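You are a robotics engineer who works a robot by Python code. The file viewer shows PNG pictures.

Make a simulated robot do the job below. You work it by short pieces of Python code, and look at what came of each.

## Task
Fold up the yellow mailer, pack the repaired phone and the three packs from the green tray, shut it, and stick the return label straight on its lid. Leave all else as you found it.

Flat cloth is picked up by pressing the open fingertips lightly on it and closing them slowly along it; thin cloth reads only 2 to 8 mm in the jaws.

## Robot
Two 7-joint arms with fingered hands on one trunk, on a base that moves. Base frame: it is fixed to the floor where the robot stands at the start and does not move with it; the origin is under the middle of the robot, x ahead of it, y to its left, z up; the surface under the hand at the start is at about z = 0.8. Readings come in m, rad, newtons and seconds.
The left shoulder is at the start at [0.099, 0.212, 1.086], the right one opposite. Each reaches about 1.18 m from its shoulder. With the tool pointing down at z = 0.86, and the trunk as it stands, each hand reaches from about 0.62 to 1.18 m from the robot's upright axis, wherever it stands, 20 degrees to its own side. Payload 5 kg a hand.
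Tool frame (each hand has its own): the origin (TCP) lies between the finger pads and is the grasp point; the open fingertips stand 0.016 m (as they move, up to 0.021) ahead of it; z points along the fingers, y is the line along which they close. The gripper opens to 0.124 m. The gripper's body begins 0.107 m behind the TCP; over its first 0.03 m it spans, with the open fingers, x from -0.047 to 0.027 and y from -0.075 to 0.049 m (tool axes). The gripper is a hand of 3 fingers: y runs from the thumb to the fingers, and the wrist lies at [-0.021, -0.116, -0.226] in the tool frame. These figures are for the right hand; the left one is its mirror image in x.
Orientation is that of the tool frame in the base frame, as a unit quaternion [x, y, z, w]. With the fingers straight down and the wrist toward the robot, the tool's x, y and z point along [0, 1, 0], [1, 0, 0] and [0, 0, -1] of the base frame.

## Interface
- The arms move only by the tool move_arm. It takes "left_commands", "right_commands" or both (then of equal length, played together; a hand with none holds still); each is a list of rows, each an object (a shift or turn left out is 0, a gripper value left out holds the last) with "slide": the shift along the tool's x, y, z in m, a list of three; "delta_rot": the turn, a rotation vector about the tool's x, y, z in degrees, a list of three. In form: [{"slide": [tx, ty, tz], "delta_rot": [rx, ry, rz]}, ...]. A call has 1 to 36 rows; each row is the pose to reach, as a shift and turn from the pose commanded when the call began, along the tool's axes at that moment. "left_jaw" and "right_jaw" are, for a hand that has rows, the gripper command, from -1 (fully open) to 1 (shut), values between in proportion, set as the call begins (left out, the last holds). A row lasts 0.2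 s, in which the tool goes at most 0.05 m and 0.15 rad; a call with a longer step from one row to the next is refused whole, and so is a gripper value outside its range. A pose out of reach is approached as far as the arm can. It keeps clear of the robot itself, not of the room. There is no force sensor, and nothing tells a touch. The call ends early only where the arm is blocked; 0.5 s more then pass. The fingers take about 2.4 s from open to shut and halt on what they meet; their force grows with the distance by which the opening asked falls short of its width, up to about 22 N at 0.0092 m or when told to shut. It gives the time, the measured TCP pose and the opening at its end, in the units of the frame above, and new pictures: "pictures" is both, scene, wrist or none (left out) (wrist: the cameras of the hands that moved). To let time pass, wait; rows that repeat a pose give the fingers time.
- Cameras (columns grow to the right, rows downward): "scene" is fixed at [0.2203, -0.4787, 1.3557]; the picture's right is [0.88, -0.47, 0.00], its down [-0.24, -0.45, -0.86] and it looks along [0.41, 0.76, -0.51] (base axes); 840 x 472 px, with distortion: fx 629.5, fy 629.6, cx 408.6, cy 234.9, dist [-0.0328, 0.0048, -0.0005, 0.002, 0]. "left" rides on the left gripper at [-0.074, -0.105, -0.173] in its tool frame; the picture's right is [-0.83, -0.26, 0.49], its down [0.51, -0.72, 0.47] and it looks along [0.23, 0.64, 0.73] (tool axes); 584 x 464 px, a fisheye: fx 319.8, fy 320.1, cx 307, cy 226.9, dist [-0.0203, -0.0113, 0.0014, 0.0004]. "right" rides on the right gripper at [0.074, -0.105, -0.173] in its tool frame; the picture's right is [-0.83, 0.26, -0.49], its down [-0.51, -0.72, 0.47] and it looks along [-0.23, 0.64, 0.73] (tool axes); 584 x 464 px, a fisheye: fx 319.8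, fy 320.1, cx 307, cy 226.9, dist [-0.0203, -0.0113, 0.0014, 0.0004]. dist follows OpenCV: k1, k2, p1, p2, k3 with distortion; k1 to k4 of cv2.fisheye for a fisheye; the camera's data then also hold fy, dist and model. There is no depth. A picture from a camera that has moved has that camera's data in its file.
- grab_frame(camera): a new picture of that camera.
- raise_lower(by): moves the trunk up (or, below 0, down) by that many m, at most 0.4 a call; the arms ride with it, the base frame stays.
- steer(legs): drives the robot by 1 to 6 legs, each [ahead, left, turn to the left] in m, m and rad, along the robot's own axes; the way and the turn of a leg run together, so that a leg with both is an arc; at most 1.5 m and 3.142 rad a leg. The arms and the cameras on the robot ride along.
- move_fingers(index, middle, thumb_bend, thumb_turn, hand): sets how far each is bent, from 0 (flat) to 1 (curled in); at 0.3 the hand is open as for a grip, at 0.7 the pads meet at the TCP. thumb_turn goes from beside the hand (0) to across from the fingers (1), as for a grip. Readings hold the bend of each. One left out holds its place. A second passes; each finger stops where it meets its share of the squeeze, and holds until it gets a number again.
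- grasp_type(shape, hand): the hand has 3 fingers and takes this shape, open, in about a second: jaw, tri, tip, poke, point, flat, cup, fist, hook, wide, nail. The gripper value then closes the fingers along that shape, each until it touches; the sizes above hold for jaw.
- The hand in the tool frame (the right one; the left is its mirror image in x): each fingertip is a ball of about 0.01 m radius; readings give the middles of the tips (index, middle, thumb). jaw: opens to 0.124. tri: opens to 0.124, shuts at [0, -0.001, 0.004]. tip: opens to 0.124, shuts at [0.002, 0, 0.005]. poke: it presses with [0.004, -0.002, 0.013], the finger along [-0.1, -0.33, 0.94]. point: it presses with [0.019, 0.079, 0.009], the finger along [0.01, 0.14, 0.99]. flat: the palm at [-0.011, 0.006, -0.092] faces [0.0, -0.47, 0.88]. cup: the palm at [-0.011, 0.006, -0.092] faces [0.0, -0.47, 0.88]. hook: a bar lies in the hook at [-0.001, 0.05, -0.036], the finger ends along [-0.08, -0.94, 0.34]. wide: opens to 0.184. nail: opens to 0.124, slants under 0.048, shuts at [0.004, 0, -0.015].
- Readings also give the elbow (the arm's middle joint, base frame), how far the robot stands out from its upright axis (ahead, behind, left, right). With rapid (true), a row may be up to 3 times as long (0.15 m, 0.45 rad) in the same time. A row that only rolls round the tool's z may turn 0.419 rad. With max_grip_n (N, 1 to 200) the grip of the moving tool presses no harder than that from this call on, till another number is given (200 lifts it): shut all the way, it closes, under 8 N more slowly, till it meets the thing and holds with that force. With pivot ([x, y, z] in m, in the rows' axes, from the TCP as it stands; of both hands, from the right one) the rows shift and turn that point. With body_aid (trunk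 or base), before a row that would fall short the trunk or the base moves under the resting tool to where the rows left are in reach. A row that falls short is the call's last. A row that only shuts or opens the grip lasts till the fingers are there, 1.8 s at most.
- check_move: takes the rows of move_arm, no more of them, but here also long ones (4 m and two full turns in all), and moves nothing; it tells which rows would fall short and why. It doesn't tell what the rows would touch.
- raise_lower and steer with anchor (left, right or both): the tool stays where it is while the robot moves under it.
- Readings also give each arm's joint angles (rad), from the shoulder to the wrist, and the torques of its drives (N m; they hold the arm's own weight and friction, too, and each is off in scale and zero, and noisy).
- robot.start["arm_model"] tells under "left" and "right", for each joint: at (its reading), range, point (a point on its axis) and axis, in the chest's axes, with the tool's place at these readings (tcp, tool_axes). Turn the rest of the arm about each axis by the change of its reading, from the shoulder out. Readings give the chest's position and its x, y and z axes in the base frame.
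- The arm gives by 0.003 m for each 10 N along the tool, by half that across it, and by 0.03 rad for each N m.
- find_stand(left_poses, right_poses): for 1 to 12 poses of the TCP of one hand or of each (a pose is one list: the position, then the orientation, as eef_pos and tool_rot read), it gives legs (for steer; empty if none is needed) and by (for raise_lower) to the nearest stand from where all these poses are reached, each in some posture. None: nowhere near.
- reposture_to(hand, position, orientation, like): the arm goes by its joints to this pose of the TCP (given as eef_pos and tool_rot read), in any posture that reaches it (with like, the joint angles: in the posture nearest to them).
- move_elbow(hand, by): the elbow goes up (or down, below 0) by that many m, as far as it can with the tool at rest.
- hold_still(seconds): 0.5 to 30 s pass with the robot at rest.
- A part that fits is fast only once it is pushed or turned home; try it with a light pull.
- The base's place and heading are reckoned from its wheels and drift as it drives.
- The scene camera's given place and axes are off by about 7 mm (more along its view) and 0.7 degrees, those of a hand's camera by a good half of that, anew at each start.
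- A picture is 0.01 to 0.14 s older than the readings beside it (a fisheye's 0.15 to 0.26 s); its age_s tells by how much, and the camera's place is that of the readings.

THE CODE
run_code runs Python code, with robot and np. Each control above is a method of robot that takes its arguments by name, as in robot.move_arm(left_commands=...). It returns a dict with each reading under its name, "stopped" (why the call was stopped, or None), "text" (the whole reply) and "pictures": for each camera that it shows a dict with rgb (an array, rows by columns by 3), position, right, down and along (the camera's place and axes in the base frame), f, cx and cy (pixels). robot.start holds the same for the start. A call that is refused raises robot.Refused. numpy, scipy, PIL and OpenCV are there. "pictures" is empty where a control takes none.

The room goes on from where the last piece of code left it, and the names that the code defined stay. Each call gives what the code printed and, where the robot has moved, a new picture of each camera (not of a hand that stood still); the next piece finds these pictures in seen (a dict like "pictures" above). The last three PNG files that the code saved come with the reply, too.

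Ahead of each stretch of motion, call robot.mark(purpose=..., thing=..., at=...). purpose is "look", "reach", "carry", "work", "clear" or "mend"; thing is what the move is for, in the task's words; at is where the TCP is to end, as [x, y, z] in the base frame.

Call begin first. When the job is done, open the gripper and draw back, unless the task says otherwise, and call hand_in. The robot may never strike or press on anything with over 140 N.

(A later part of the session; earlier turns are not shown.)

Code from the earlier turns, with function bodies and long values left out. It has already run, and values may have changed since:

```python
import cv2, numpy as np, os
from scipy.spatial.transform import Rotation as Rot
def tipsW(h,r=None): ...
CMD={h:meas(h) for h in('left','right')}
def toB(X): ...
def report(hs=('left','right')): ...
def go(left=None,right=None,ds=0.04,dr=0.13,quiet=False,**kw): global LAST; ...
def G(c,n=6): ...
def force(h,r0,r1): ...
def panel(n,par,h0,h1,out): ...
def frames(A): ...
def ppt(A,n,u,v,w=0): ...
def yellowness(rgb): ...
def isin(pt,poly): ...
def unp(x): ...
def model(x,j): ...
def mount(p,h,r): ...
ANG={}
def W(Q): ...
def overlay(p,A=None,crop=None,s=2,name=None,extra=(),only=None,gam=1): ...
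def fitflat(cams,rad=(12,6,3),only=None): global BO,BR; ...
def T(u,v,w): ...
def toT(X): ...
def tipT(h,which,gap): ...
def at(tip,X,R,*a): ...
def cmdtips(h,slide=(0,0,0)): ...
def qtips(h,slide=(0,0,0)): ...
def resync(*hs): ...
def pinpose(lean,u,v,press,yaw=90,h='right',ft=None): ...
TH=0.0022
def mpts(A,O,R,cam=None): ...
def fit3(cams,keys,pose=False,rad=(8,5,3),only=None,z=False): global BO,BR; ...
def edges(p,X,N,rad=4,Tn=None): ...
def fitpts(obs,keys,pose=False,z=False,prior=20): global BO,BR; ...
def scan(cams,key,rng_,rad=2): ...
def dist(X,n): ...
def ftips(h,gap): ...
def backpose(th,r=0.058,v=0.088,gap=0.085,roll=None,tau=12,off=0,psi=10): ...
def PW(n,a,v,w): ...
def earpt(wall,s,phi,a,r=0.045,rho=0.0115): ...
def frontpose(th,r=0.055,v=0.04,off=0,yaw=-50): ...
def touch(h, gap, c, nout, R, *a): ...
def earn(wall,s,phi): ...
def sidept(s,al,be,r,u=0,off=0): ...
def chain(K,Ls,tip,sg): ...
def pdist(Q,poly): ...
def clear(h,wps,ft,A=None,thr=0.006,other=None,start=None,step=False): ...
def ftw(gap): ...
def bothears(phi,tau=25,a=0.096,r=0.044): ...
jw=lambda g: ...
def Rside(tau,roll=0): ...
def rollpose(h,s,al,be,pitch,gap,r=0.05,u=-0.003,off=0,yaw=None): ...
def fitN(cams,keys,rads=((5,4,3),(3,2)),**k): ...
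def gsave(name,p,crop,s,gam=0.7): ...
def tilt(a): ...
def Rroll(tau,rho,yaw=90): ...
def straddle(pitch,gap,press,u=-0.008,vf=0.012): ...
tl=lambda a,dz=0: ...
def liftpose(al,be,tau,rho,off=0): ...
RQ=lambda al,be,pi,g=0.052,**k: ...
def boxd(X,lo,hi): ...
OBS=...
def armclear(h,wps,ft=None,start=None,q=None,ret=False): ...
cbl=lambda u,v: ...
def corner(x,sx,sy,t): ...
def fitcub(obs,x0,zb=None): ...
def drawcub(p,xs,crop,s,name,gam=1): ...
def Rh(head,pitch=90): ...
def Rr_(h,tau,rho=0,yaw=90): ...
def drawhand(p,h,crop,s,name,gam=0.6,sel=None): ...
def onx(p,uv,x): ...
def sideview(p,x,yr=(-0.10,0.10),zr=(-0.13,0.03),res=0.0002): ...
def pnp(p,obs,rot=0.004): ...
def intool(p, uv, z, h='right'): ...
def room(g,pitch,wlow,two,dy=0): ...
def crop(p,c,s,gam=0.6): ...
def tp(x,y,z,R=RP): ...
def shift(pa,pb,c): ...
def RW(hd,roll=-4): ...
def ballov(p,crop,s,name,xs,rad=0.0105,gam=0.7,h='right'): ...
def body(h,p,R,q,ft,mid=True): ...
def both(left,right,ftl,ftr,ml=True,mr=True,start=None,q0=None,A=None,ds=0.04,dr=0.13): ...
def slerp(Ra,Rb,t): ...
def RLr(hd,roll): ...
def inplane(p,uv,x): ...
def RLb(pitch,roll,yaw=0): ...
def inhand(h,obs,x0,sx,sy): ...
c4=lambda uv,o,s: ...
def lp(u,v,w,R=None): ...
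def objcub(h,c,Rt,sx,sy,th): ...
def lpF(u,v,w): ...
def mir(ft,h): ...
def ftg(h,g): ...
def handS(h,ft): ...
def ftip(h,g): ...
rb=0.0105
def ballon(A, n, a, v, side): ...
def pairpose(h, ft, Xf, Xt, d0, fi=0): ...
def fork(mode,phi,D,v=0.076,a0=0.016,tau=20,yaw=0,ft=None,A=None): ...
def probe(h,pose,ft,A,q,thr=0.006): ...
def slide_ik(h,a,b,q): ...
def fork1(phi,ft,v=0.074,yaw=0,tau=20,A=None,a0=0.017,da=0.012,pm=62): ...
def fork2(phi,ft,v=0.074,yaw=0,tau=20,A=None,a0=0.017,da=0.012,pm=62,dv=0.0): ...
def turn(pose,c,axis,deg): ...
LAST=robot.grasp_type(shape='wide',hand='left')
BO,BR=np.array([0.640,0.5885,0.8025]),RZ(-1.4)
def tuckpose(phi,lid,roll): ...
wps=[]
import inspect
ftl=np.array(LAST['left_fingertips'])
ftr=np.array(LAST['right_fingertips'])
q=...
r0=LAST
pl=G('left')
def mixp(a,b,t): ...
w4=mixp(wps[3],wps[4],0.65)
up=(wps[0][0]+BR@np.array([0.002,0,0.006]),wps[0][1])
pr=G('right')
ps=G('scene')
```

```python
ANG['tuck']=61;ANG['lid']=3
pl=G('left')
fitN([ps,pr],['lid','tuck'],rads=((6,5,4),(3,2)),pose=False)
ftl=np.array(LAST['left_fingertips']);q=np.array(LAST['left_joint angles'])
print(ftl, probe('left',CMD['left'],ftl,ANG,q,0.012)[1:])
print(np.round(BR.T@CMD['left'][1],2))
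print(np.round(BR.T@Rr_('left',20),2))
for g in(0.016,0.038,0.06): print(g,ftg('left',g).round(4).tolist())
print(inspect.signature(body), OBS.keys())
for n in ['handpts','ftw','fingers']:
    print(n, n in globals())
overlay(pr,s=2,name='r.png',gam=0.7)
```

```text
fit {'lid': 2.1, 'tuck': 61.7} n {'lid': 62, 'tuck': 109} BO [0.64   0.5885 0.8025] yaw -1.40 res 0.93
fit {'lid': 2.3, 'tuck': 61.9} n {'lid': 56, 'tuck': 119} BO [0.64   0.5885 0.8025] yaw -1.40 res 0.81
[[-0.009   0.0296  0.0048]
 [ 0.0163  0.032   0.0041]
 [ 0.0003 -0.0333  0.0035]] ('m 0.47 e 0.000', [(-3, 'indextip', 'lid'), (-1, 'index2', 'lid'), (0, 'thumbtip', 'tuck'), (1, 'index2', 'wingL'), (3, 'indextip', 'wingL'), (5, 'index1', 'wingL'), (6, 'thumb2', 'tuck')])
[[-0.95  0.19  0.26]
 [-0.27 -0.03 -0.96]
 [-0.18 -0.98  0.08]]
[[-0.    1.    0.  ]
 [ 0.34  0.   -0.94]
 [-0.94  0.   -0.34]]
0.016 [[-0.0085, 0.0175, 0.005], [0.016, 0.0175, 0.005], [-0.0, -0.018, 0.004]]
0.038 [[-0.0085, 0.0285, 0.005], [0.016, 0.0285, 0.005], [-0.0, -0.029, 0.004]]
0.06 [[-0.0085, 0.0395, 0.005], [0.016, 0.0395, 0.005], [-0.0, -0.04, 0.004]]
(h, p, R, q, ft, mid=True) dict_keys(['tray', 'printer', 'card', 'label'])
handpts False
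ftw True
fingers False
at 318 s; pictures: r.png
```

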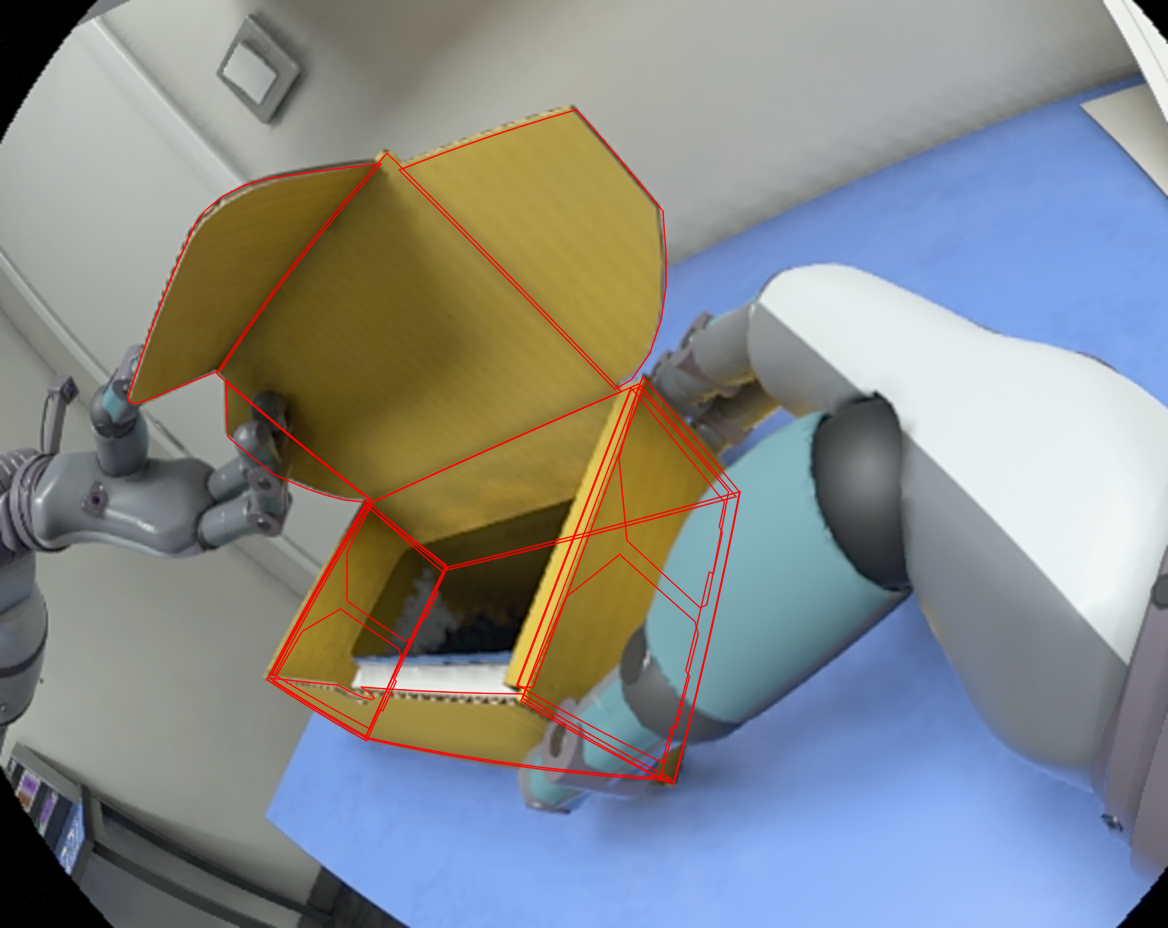

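```python
RS={'left':Rr_('left',20),'right':Rr_('right',20)}
def wingpose(h,phi,lid,gap=0.044,r=0.048,a=0.187,off=0.0,R=None):
    s=1 if h=='left' else -1;n='wingL' if h=='left' else 'wingR';R=RS[h] if R is None else R
    A=dict(ANG);A.update(lid=lid);A[n]=phi
    X=ppt(A,n,a,s*(0.096+r),-TH-rb-off);ft=ftg(h,gap)
    return (W(X)-R@ft[2],R),A
p0,R0=CMD['left'];ft44=ftg('left',0.044)
w1=(p0+BR@np.array([-0.008,0.035,0.003]),R0);w2=(p0+BR@np.array([-0.012,0.105,0.0]),mixp((p0,R0),(p0,RS['left']),0.08)[1])
wA,A=wingpose('left',0,6,off=0.012)
w3=(wA[0]+BR@np.array([-0.012,0.058,0.02]),RS['left']);w4_=(wA[0]+BR@np.array([0.002,0.025,0.009]),RS['left'])
A=dict(ANG);A['lid']=6
e,qq=both([w1,w2,w3,w4_,wA],None,ft44,ftr,A=A)
q=qq['left']
print([toB(w[0]).round(3) for w in [w1,w2,w3,w4_,wA]])
for phi,lid in[(0,6),(20,9),(45,11),(70,10),(90,8),(105,7),(120,6),(135,5)]:
    w,A=wingpose('left',phi,lid);q,m,o=probe('left',w,ft44,A,q,0.012);print(phi,toB(w[0]).round(4),m,o)
```

```text
{'left': 16, 'right': 1} {'l-lid': (3, 'indextip', 0), 'l-tuck': (11, 'thumbtip', 0), 'l-wingL': (-1, 'indextip', 0), 'r-tray': (28, 'arm', 0), 'r-table': (11, 'middletip', 0), 'r-base': (11, 'middletip', 0), 'r-front': (-4, 'thumbtip', 0), 'r-back': (-3, 'middletip', 0), 'r-lid': (13, 'indextip', 0), 'r-earFR': (-4, 'thumbtip', 0), 'r-earBR': (-1, 'middletip', 0), 'r-wingR': (12, 'index2', 0), 'r-outR': (-6, 'thumbtip', 0), 'r-stripR': (10, 'index2', 0), 'r-inR': (1, 'thumbtip', 0)} margins {'left': np.float64(0.54), 'right': np.float64(0.61)} {'left': [1.72, 0.86, -1.08, 1.63, 1.81, -0.47, 0.79], 'right': [1.45, 1.13, -1.06, 1.9, 1.94, -0.26, 0.62]}
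[array([0.024, 0.111, 0.184]), array([0.02 , 0.181, 0.181]), array([0.098, 0.206, 0.148]), array([0.112, 0.173, 0.137]), array([0.11 , 0.148, 0.128])]
0 [0.0978 0.1478 0.1267] m 0.85 e 0.000 [(-7, 'thumbtip', 'wingL'), (-5, 'thumb2', 'wingL')]
20 [0.0779 0.1488 0.1241] m 0.79 e 0.000 [(-2, 'thumbtip', 'wingL'), (1, 'thumb2', 'wingL')]
45 [0.0561 0.1419 0.1194] m 0.72 e 0.000 [(0, 'thumbtip', 'wingL'), (9, 'thumb2', 'wingL')]
70 [0.0419 0.1271 0.1172] m 0.68 e 0.000 [(0, 'thumbtip', 'wingL')]
90 [0.0368 0.1114 0.118 ] m 0.65 e 0.000 [(0, 'thumbtip', 'wingL'), (6, 'indextip', 'lid'), (6, 'indextip', 'wingL'), (8, 'middletip', 'lid'), (9, 'middletip', 'wingL')]
105 [0.0363 0.0985 0.1188] m 0.65 e 0.000 [(0, 'middletip', 'lid'), (0, 'middletip', 'wingL'), (0, 'thumbtip', 'wingL'), (3, 'indextip', 'lid'), (4, 'indextip', 'wingL')]
120 [0.0392 0.0858 0.12  ] m 0.65 e 0.000 [(0, 'thumbtip', 'wingL'), (2, 'middletip', 'lid'), (5, 'indextip', 'lid'), (5, 'middletip', 'wingL')]
135 [0.0453 0.074  0.1214] m 0.67 e 0.000 [(0, 'thumbtip', 'wingL'), (8, 'middletip', 'lid'), (10, 'indextip', 'lid')]
at 318 s; pictures: none, as the robot has not moved
```

```python
wA,A=wingpose('left',0,6,gap=0.046,off=0.012)
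robot.mark(purpose='reach',thing='left wing of the mailer lid',at=wA[0].tolist())
go(left=[w1,w2,w3,w4_,wA+(0.02,)],left_jaw=jw(0.046))
ps=G('scene');pl=G('left');pr=G('right')
ANG['lid']=5
fitN([ps,pr],['lid','tuck'],rads=((6,5,4),(3,2)),pose=False)
overlay(ps,crop=(150,0,600,330),s=2.4,name='s.png',gam=0.8)
overlay(pl,s=2,name='l.png',gam=0.7,extra=list(tipsW('left')))
overlay(pr,s=2,name='r.png',gam=0.7)
```

```text
t 321.6 stopped: None
left tcp [0.7546 0.7361 0.929 ] B [0.111  0.1504 0.1265] err mm [ 0.3  2.6 -1.6] rot err deg [ 0.1  -0.03 -0.06] gap 0.0456 bend [0.55, 0.55, 0.55, 1.0]
   tipsB [[0.143, 0.1429, 0.1325], [0.1439, 0.151, 0.1102], [0.0769, 0.1465, 0.1245]] q [1.712, 0.86, -1.075, 1.63, 1.817, -0.471, 0.782] tau [25.87, 7.41, 31.49, 3.88, 0.29, 1.76, -0.18] elbow [0.2743, 1.2015, 0.943]
fit {'lid': 1.4, 'tuck': 51.9} n {'lid': 64, 'tuck': 100} BO [0.64   0.5885 0.8025] yaw -1.40 res 0.93
fit {'lid': 1.5, 'tuck': 51.9} n {'lid': 55, 'tuck': 88} BO [0.64   0.5885 0.8025] yaw -1.40 res 0.80
at 322 s; pictures: scene, left, s.png, l.png, r.png
```

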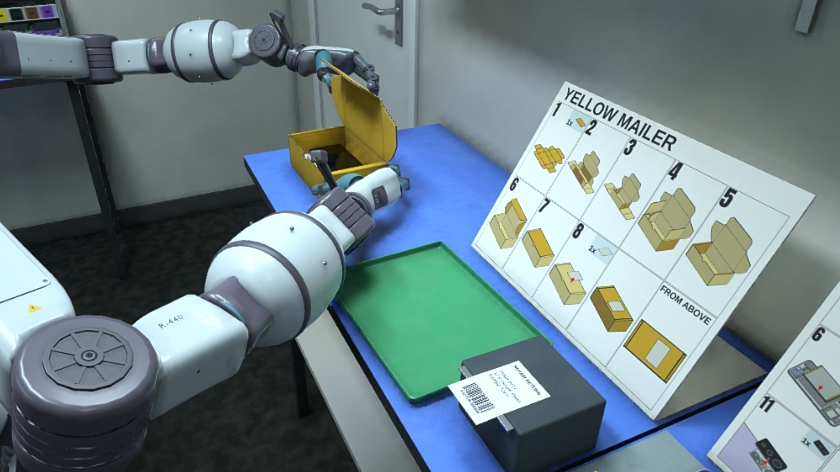

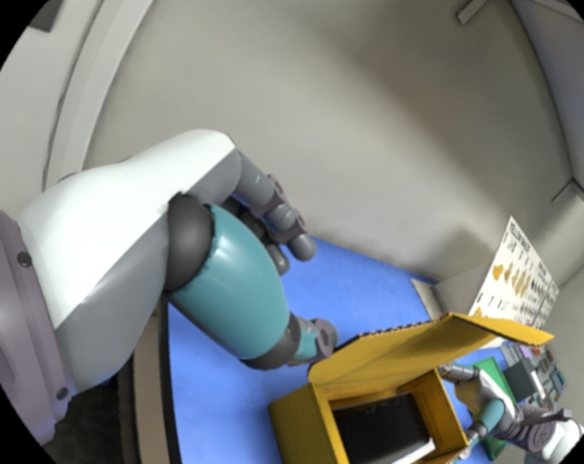

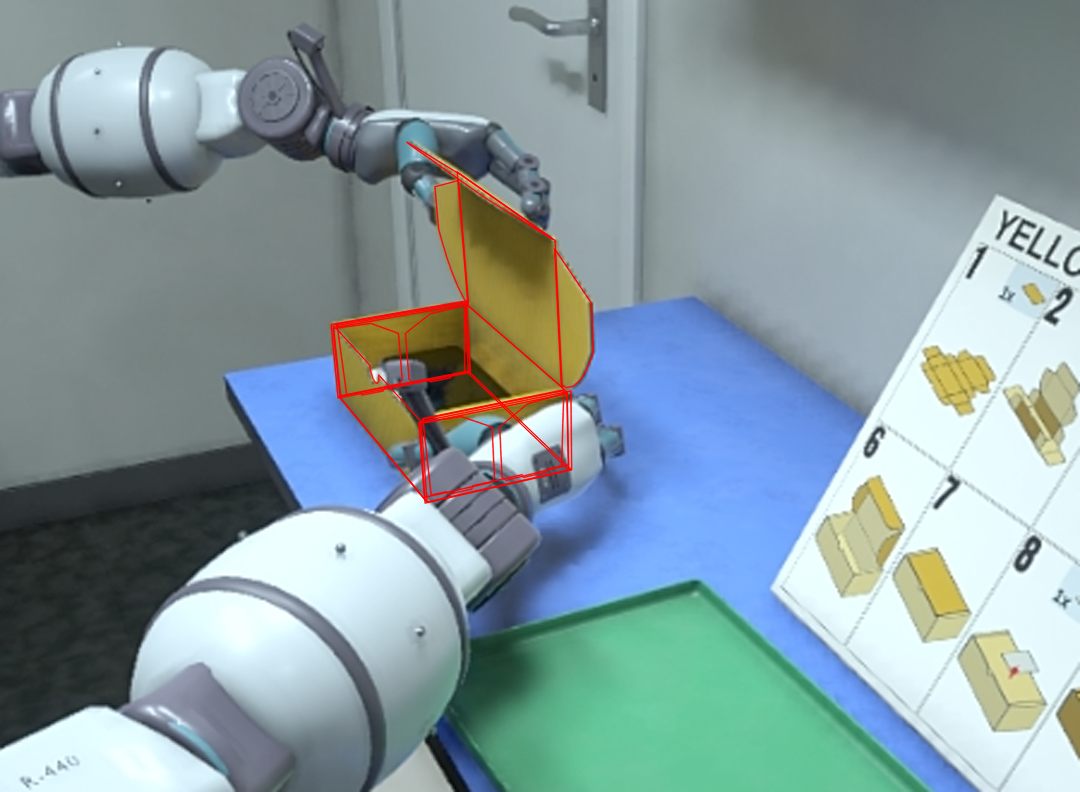

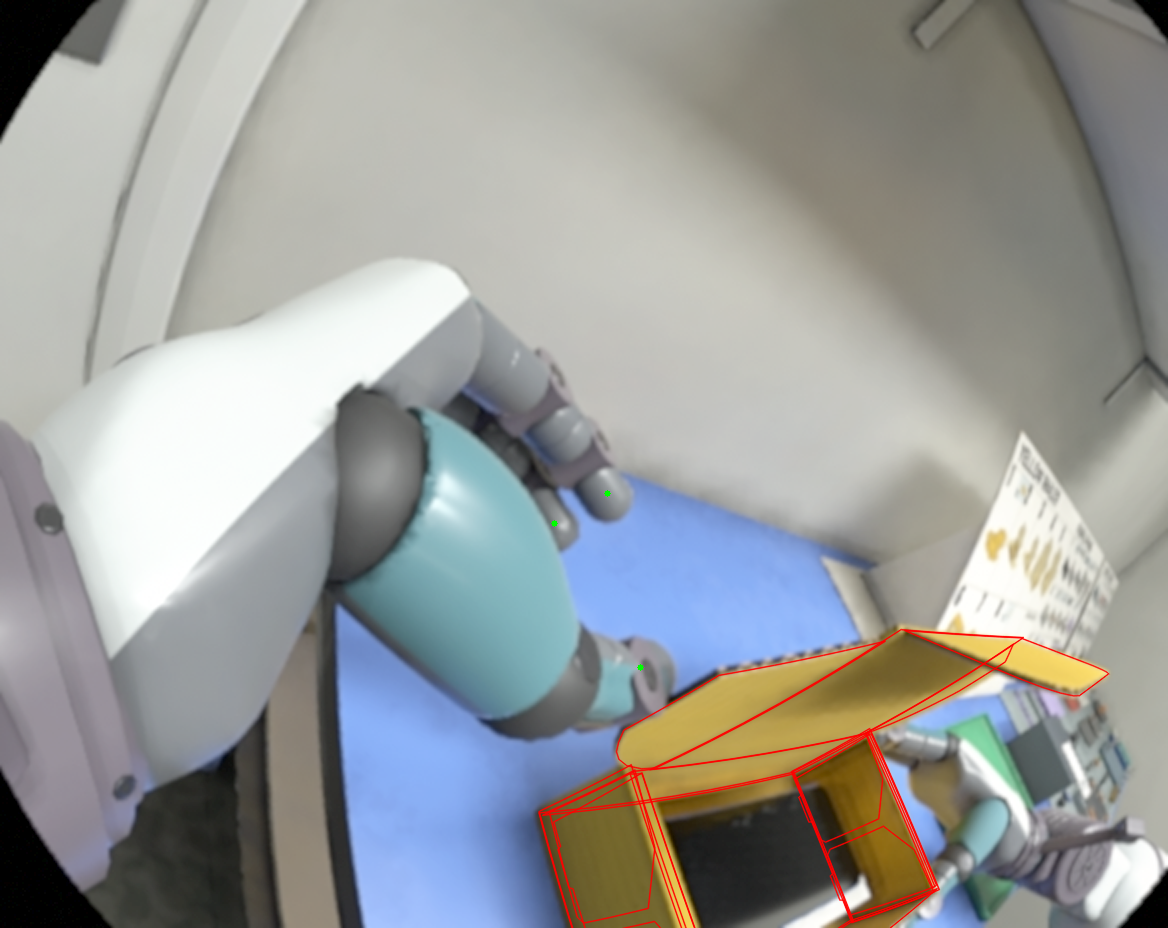

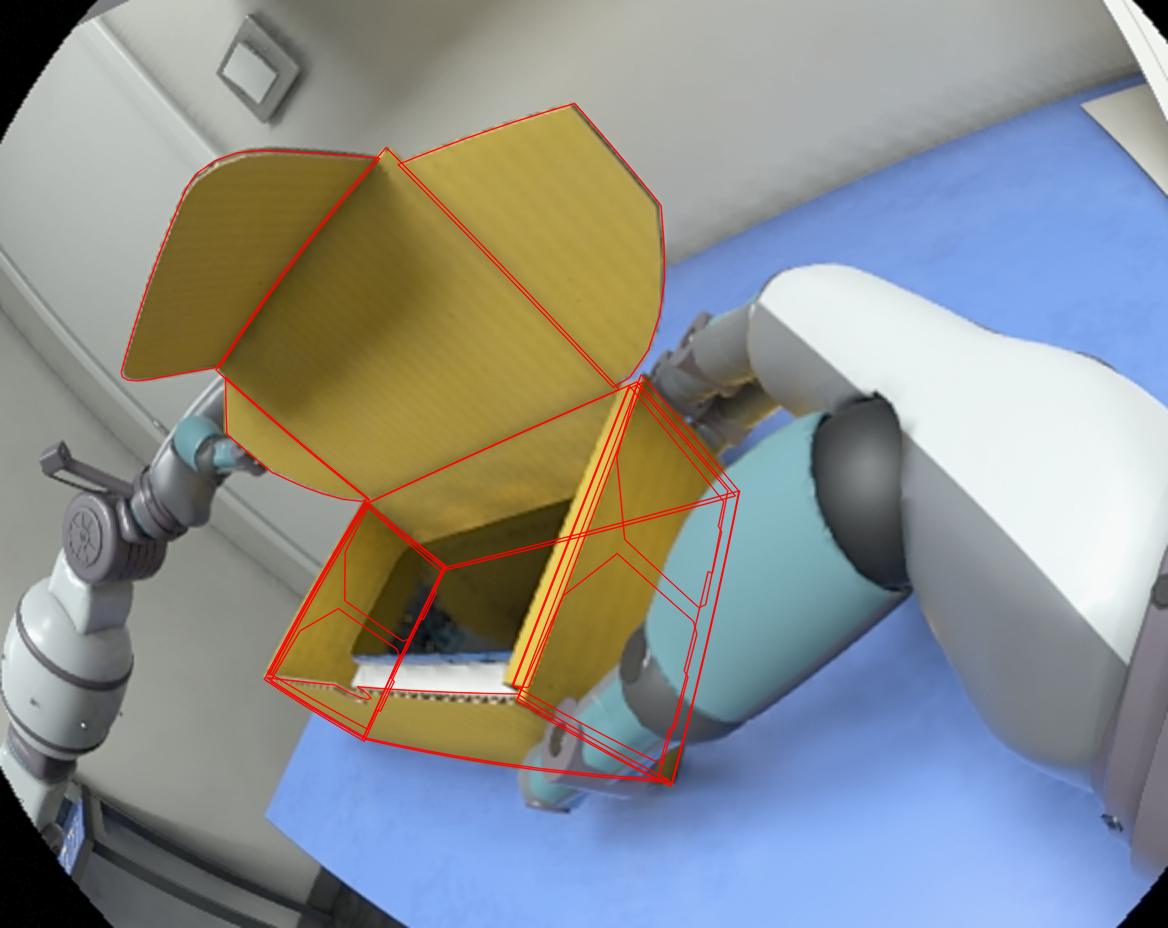

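```python
arc=[wingpose('left',phi,lid,gap=0.046)[0]+(0.012,) for phi,lid in[(0,4),(20,7),(40,9),(60,9)]]
r0=LAST
robot.mark(purpose='work',thing='left wing of the mailer lid',at=arc[-1][0].tolist())
go(left=arc)
print(force('left',r0,LAST))
ps=G('scene');pl=G('left');pr=G('right')
ANG['lid']=7;ANG['wingL']=60
fitN([ps,pr],['lid','tuck'],rads=((10,8,6,4),(3,2)),pose=False)
overlay(ps,crop=(150,0,600,330),s=2.4,name='s.png',gam=0.8)
overlay(pl,s=2,name='l.png',gam=0.7,extra=list(tipsW('left')))
overlay(pr,s=2,name='r.png',gam=0.7)
```

```text
t 323.5 stopped: None
left tcp [0.6923 0.7224 0.9211] B [0.049  0.1351 0.1186] err mm [ 0.   1.3 -0.4] rot err deg [-0.08  0.01  0.01] gap 0.0467 bend [0.55, 0.55, 0.55, 1.0]
   tipsB [[0.0811, 0.1277, 0.1246], [0.0819, 0.1358, 0.1022], [0.0133, 0.1317, 0.1175]] q [1.702, 0.955, -1.143, 1.815, 1.651, -0.375, 0.991] tau [22.28, 5.82, 31.57, 3.94, 0.26, 1.66, -0.19] elbow [0.2471, 1.2332, 0.9552]
[ 1.6 -2.6 -2.3]
fit {'lid': 8.0, 'tuck': 49.1} n {'lid': 54, 'tuck': 81} BO [0.64   0.5885 0.8025] yaw -1.40 res 1.10
fit {'lid': 8.0, 'tuck': 49.0} n {'lid': 48, 'tuck': 85} BO [0.64   0.5885 0.8025] yaw -1.40 res 0.82
at 323 s; pictures: scene, left, s.png, l.png, r.png
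```

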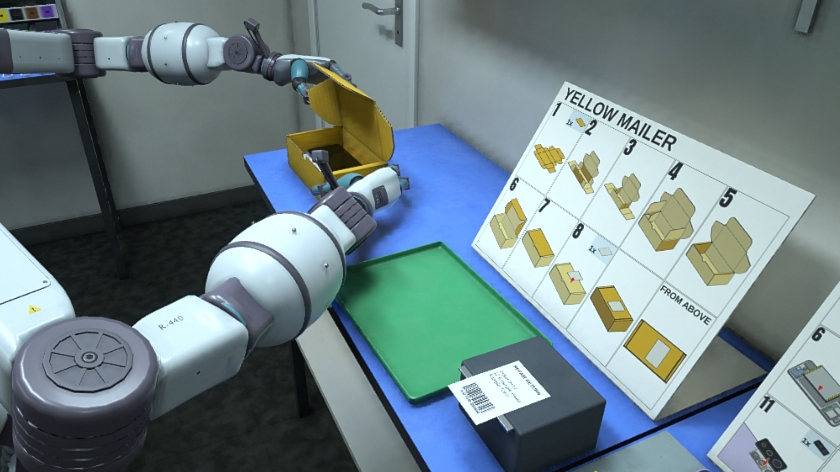

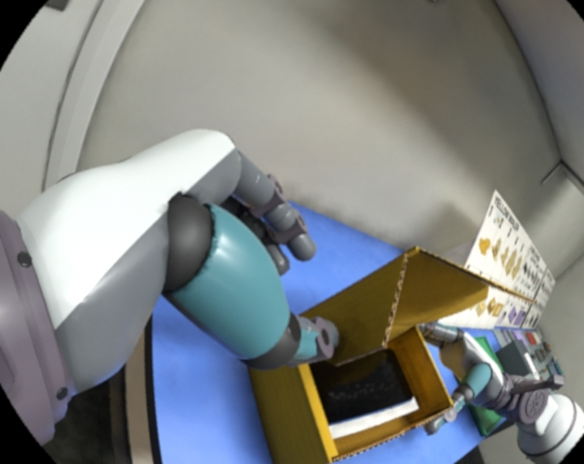

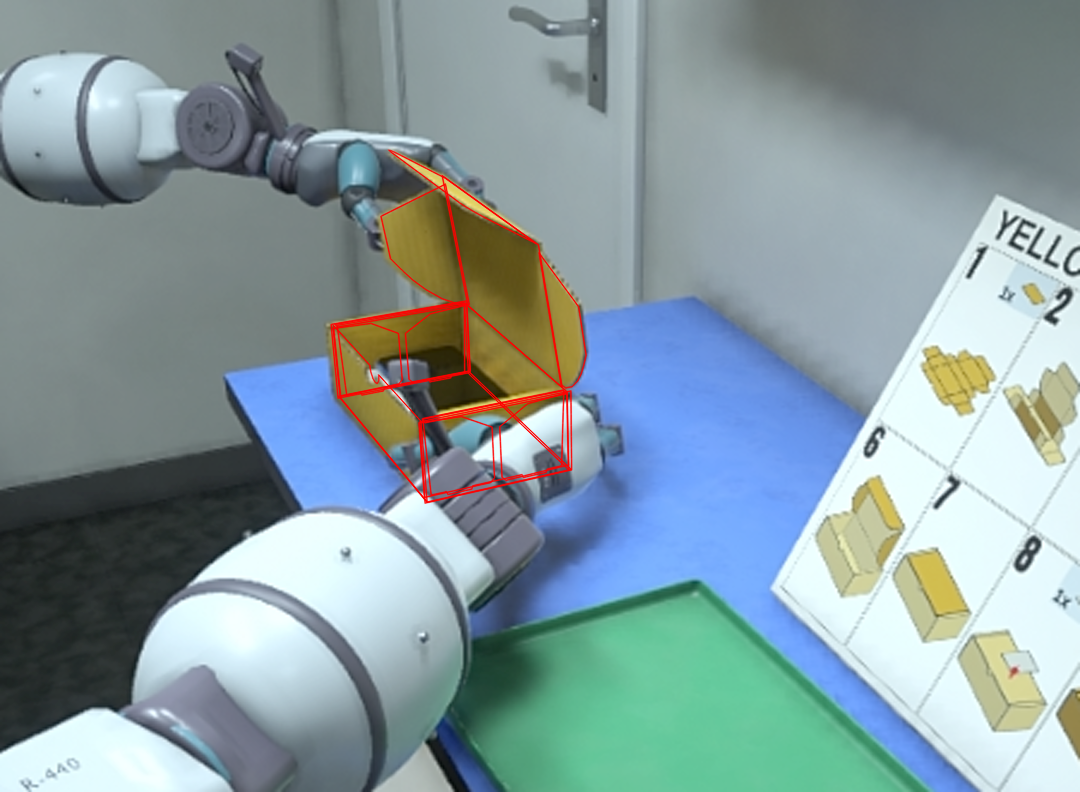

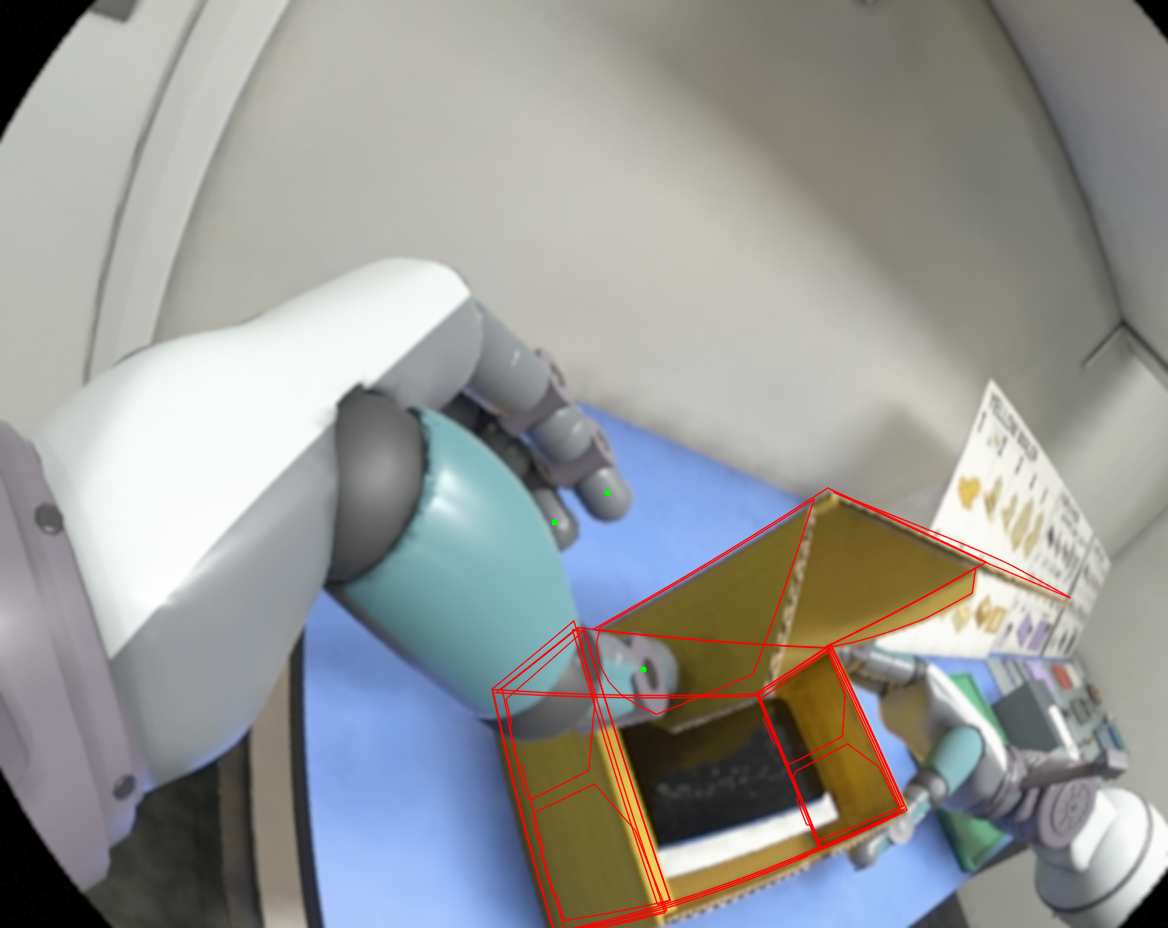

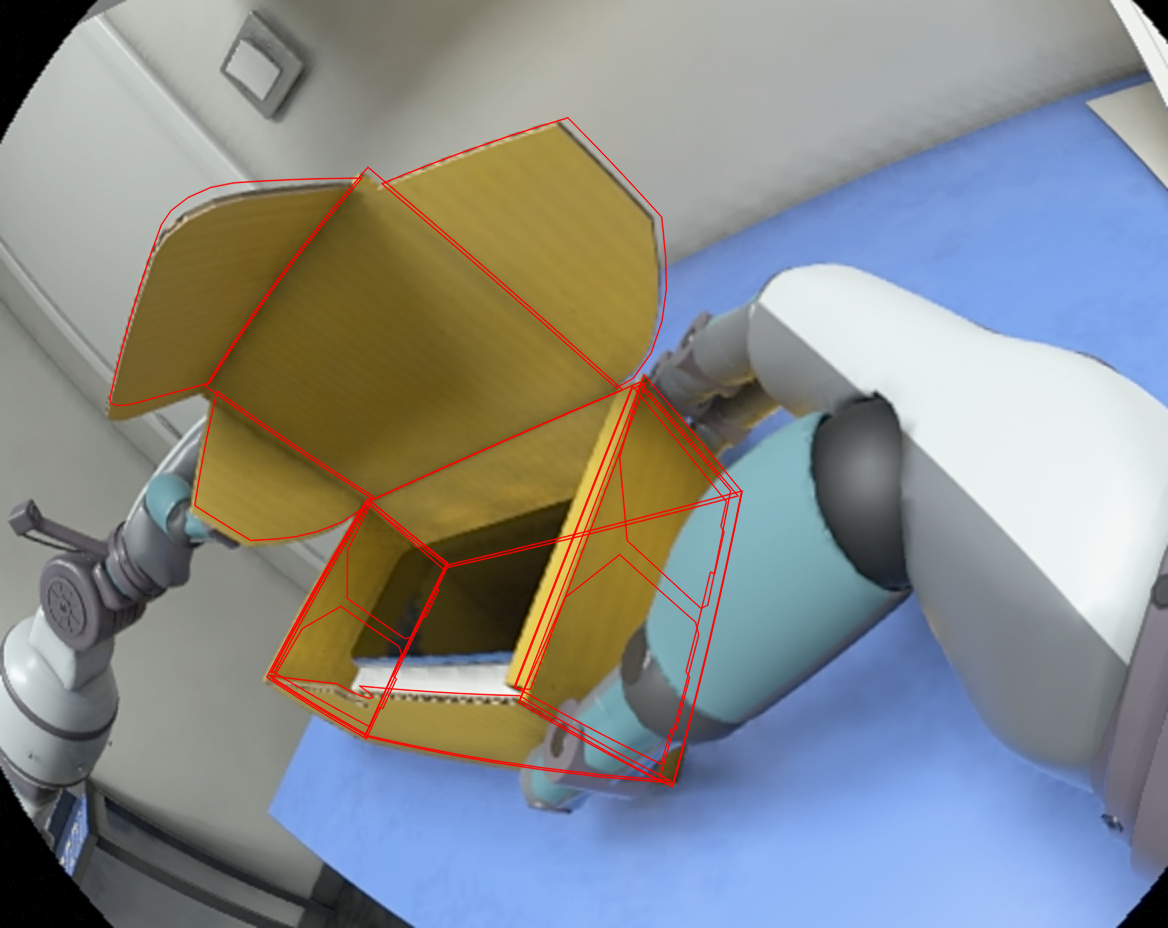

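```python
ANG['wingL']=66;ANG['tuck']=52
fitN([ps,pr,pl],['lid','tuck','wingL','back','front'],rads=((8,6,4),(4,3,2)),pose=True)
overlay(ps,crop=(150,0,600,330),s=2.4,name='s.png',gam=0.8)
overlay(pl,s=2,name='l.png',gam=0.7,extra=list(tipsW('left')))
overlay(pr,s=2,name='r.png',gam=0.7)
```

```text
fit {'lid': 1.9, 'tuck': 52.7, 'wingL': 61.5, 'back': 94.4, 'front': 86.6} n {'lid': 106, 'tuck': 83, 'wingL': 83, 'back': 14, 'front': 174} BO [0.6394 0.5904 0.8025] yaw -0.88 res 0.73
fit {'lid': 2.4, 'tuck': 52.3, 'wingL': 60.0, 'back': 94.4, 'front': 86.4} n {'lid': 78, 'tuck': 93, 'wingL': 83, 'back': 6, 'front': 154} BO [0.6397 0.5905 0.8025] yaw -0.74 res 0.58
at 323 s; pictures: s.png, l.png, r.png
```

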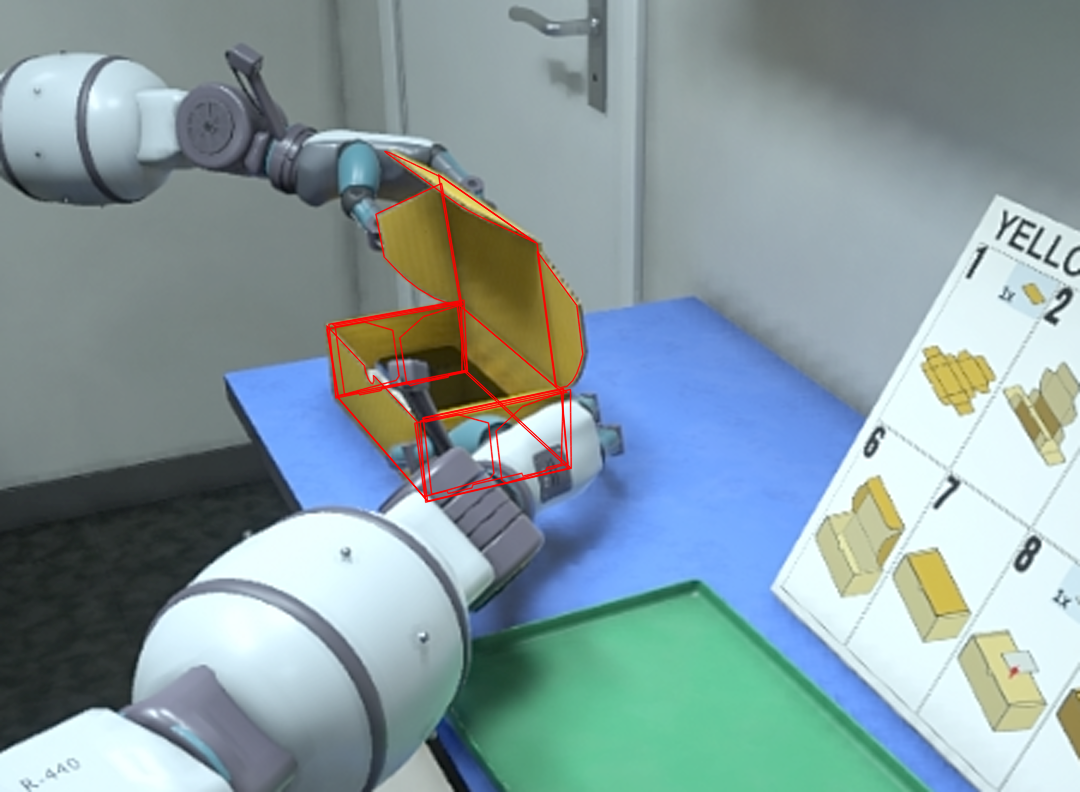

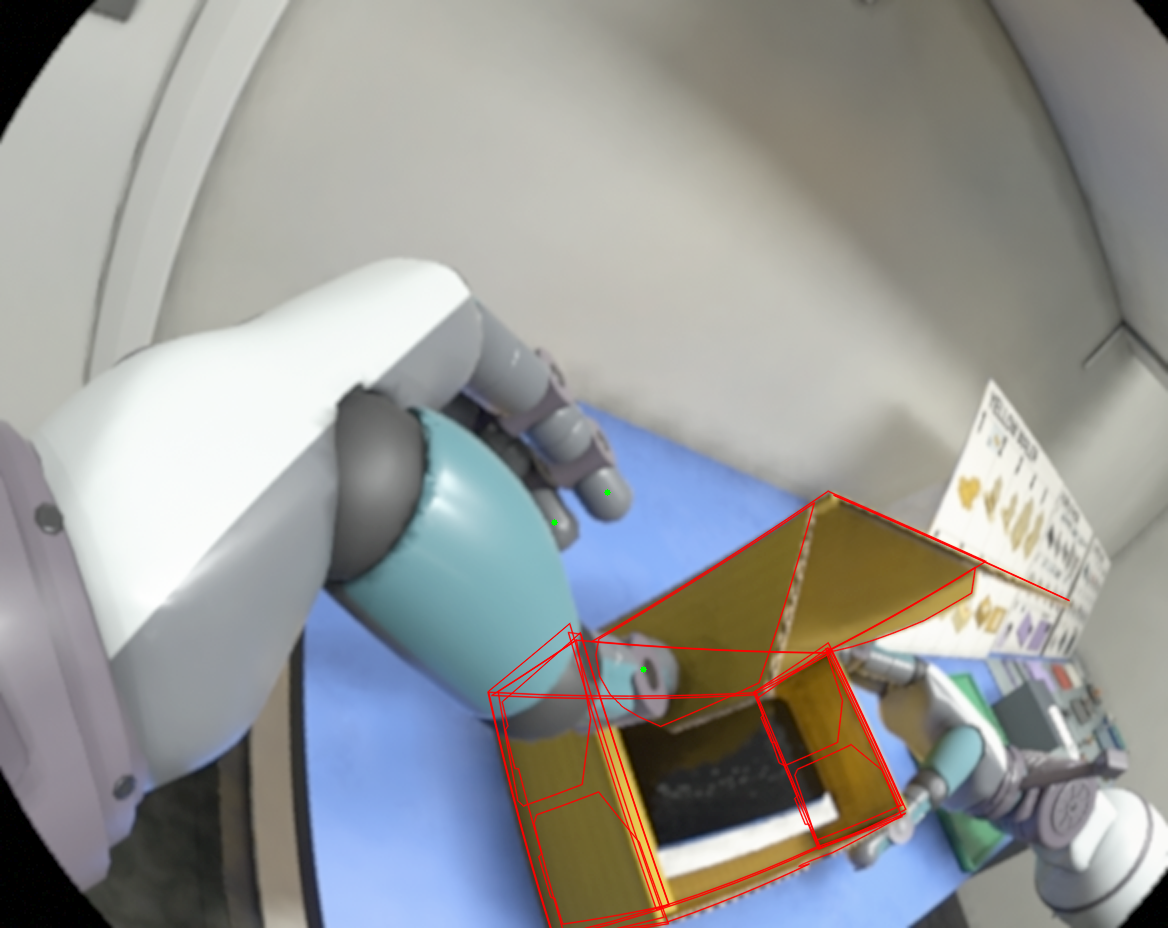

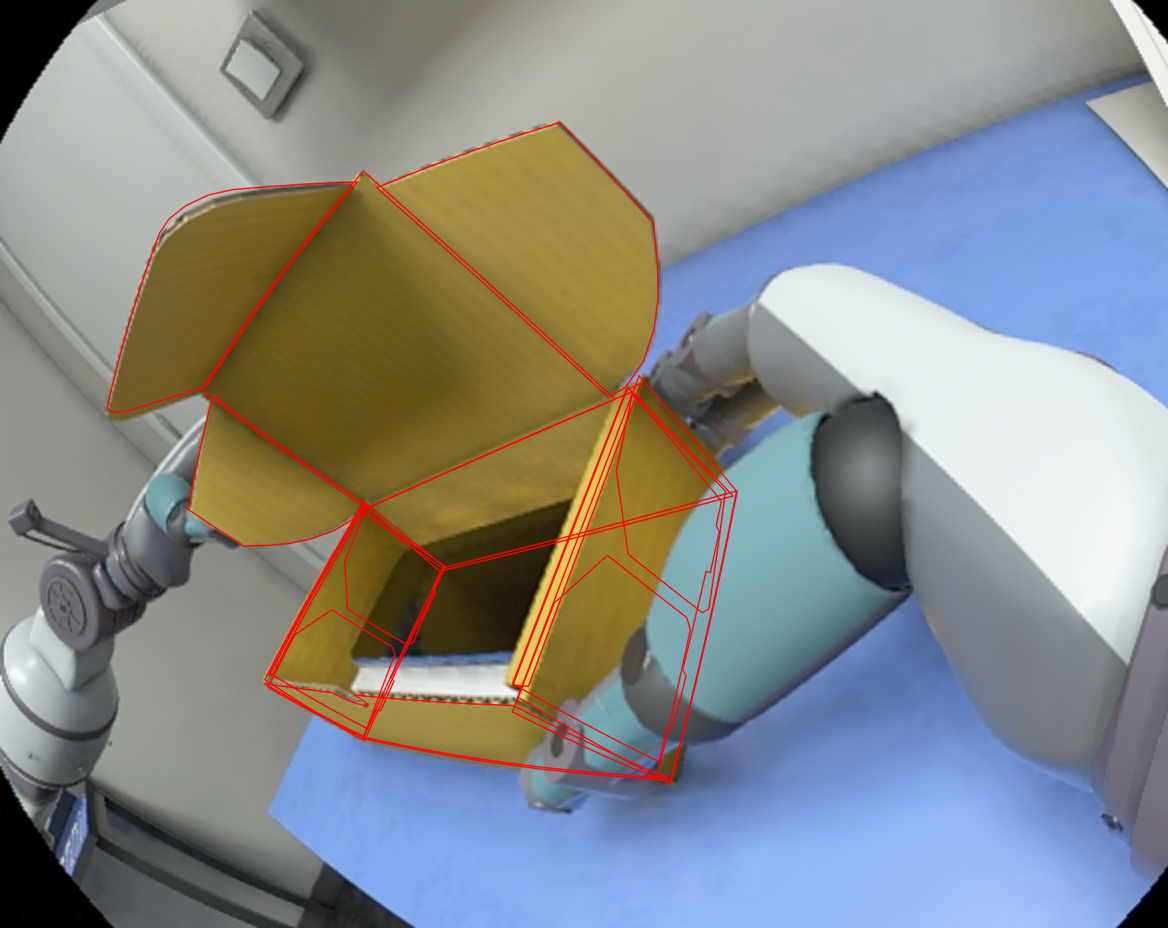

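```python
ANG['back']=92;ANG['lid']=6;ANG['front']=87.5;ANG['wingL']=63
fitN([ps,pr,pl],['lid','tuck','wingL'],rads=((4,3,2),),pose=True)
Rp,t=frames(ANG)['wingL'];print((toB(tipsW('left')[2])-t)@Rp)
arc=[]
ANG['back']=91
q=np.array(LAST['left_joint angles']);ft46=ftg('left',0.046)
for phi,lid in[(75,6.5),(90,5.5),(105,4.5),(120,3.5),(135,3)]:
    w,A=wingpose('left',phi,lid,gap=0.046);q,m,o=probe('left',w,ft46,A,q,0.008);print(phi,toB(w[0]).round(4),m,o);arc.append(w+(0.012,))
r0=LAST
robot.mark(purpose='work',thing='left wing of the mailer lid',at=arc[-1][0].tolist())
go(left=arc)
ps=G('scene');pl=G('left');pr=G('right')
ANG['lid']=3;ANG['wingL']=133
fitN([ps,pr],['lid','tuck','wingL'],rads=((8,6,4),(3,2)),pose=False)
overlay(ps,crop=(150,0,600,330),s=2.4,name='s.png',gam=0.8)
overlay(pl,s=2,name='l.png',gam=0.7,extra=list(tipsW('left')))
overlay(pr,s=2,name='r.png',gam=0.7)
```

```text
fit {'lid': 6.4, 'tuck': 51.3, 'wingL': 60.7} n {'lid': 65, 'tuck': 115, 'wingL': 87} BO [0.6389 0.5902 0.8025] yaw -0.81 res 0.70
[ 0.1859  0.1436 -0.0132]
75 [0.0429 0.123  0.1196] m 0.67 e 0.000 [(0, 'thumbtip', 'wingL')]
90 [0.0392 0.111  0.12  ] m 0.65 e 0.000 [(0, 'thumbtip', 'wingL'), (7, 'indextip', 'lid'), (8, 'indextip', 'wingL')]
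105 [0.0387 0.0982 0.1208] m 0.65 e 0.000 [(0, 'thumbtip', 'wingL'), (3, 'middletip', 'lid'), (3, 'middletip', 'wingL'), (5, 'indextip', 'lid'), (6, 'indextip', 'wingL')]
120 [0.0416 0.0855 0.1219] m 0.65 e 0.000 [(0, 'thumbtip', 'wingL'), (5, 'middletip', 'lid'), (7, 'indextip', 'lid'), (8, 'middletip', 'wingL')]
135 [0.0473 0.0737 0.1227] m 0.67 e 0.000 [(0, 'thumbtip', 'wingL')]
t 325.9 stopped: None
left tcp [0.6868 0.6639 0.9242] B [0.0469 0.0744 0.1217] err mm [-0.5  0.7 -1. ] rot err deg [ 0.1  -0.03 -0.06] gap 0.0451 bend [0.55, 0.55, 0.56, 1.0]
   tipsB [[0.0789, 0.0666, 0.1277], [0.0798, 0.0746, 0.1054], [0.0119, 0.0711, 0.12]] q [1.737, 0.881, -1.185, 1.85, 1.36, -0.372, 1.29] tau [24.23, 5.22, 32.4, 2.91, 0.03, 2.24, -0.11] elbow [0.2723, 1.2092, 0.9514]
fit {'lid': 0.2, 'tuck': 51.2, 'wingL': 129.4} n {'lid': 50, 'tuck': 97, 'wingL': 29} BO [0.6389 0.5902 0.8025] yaw -0.81 res 1.06
fit {'lid': 0.2, 'tuck': 51.2, 'wingL': 129.4} n {'lid': 49, 'tuck': 97, 'wingL': 29} BO [0.6389 0.5902 0.8025] yaw -0.81 res 0.98
at 326 s; pictures: scene, left, s.png, l.png, r.png
```

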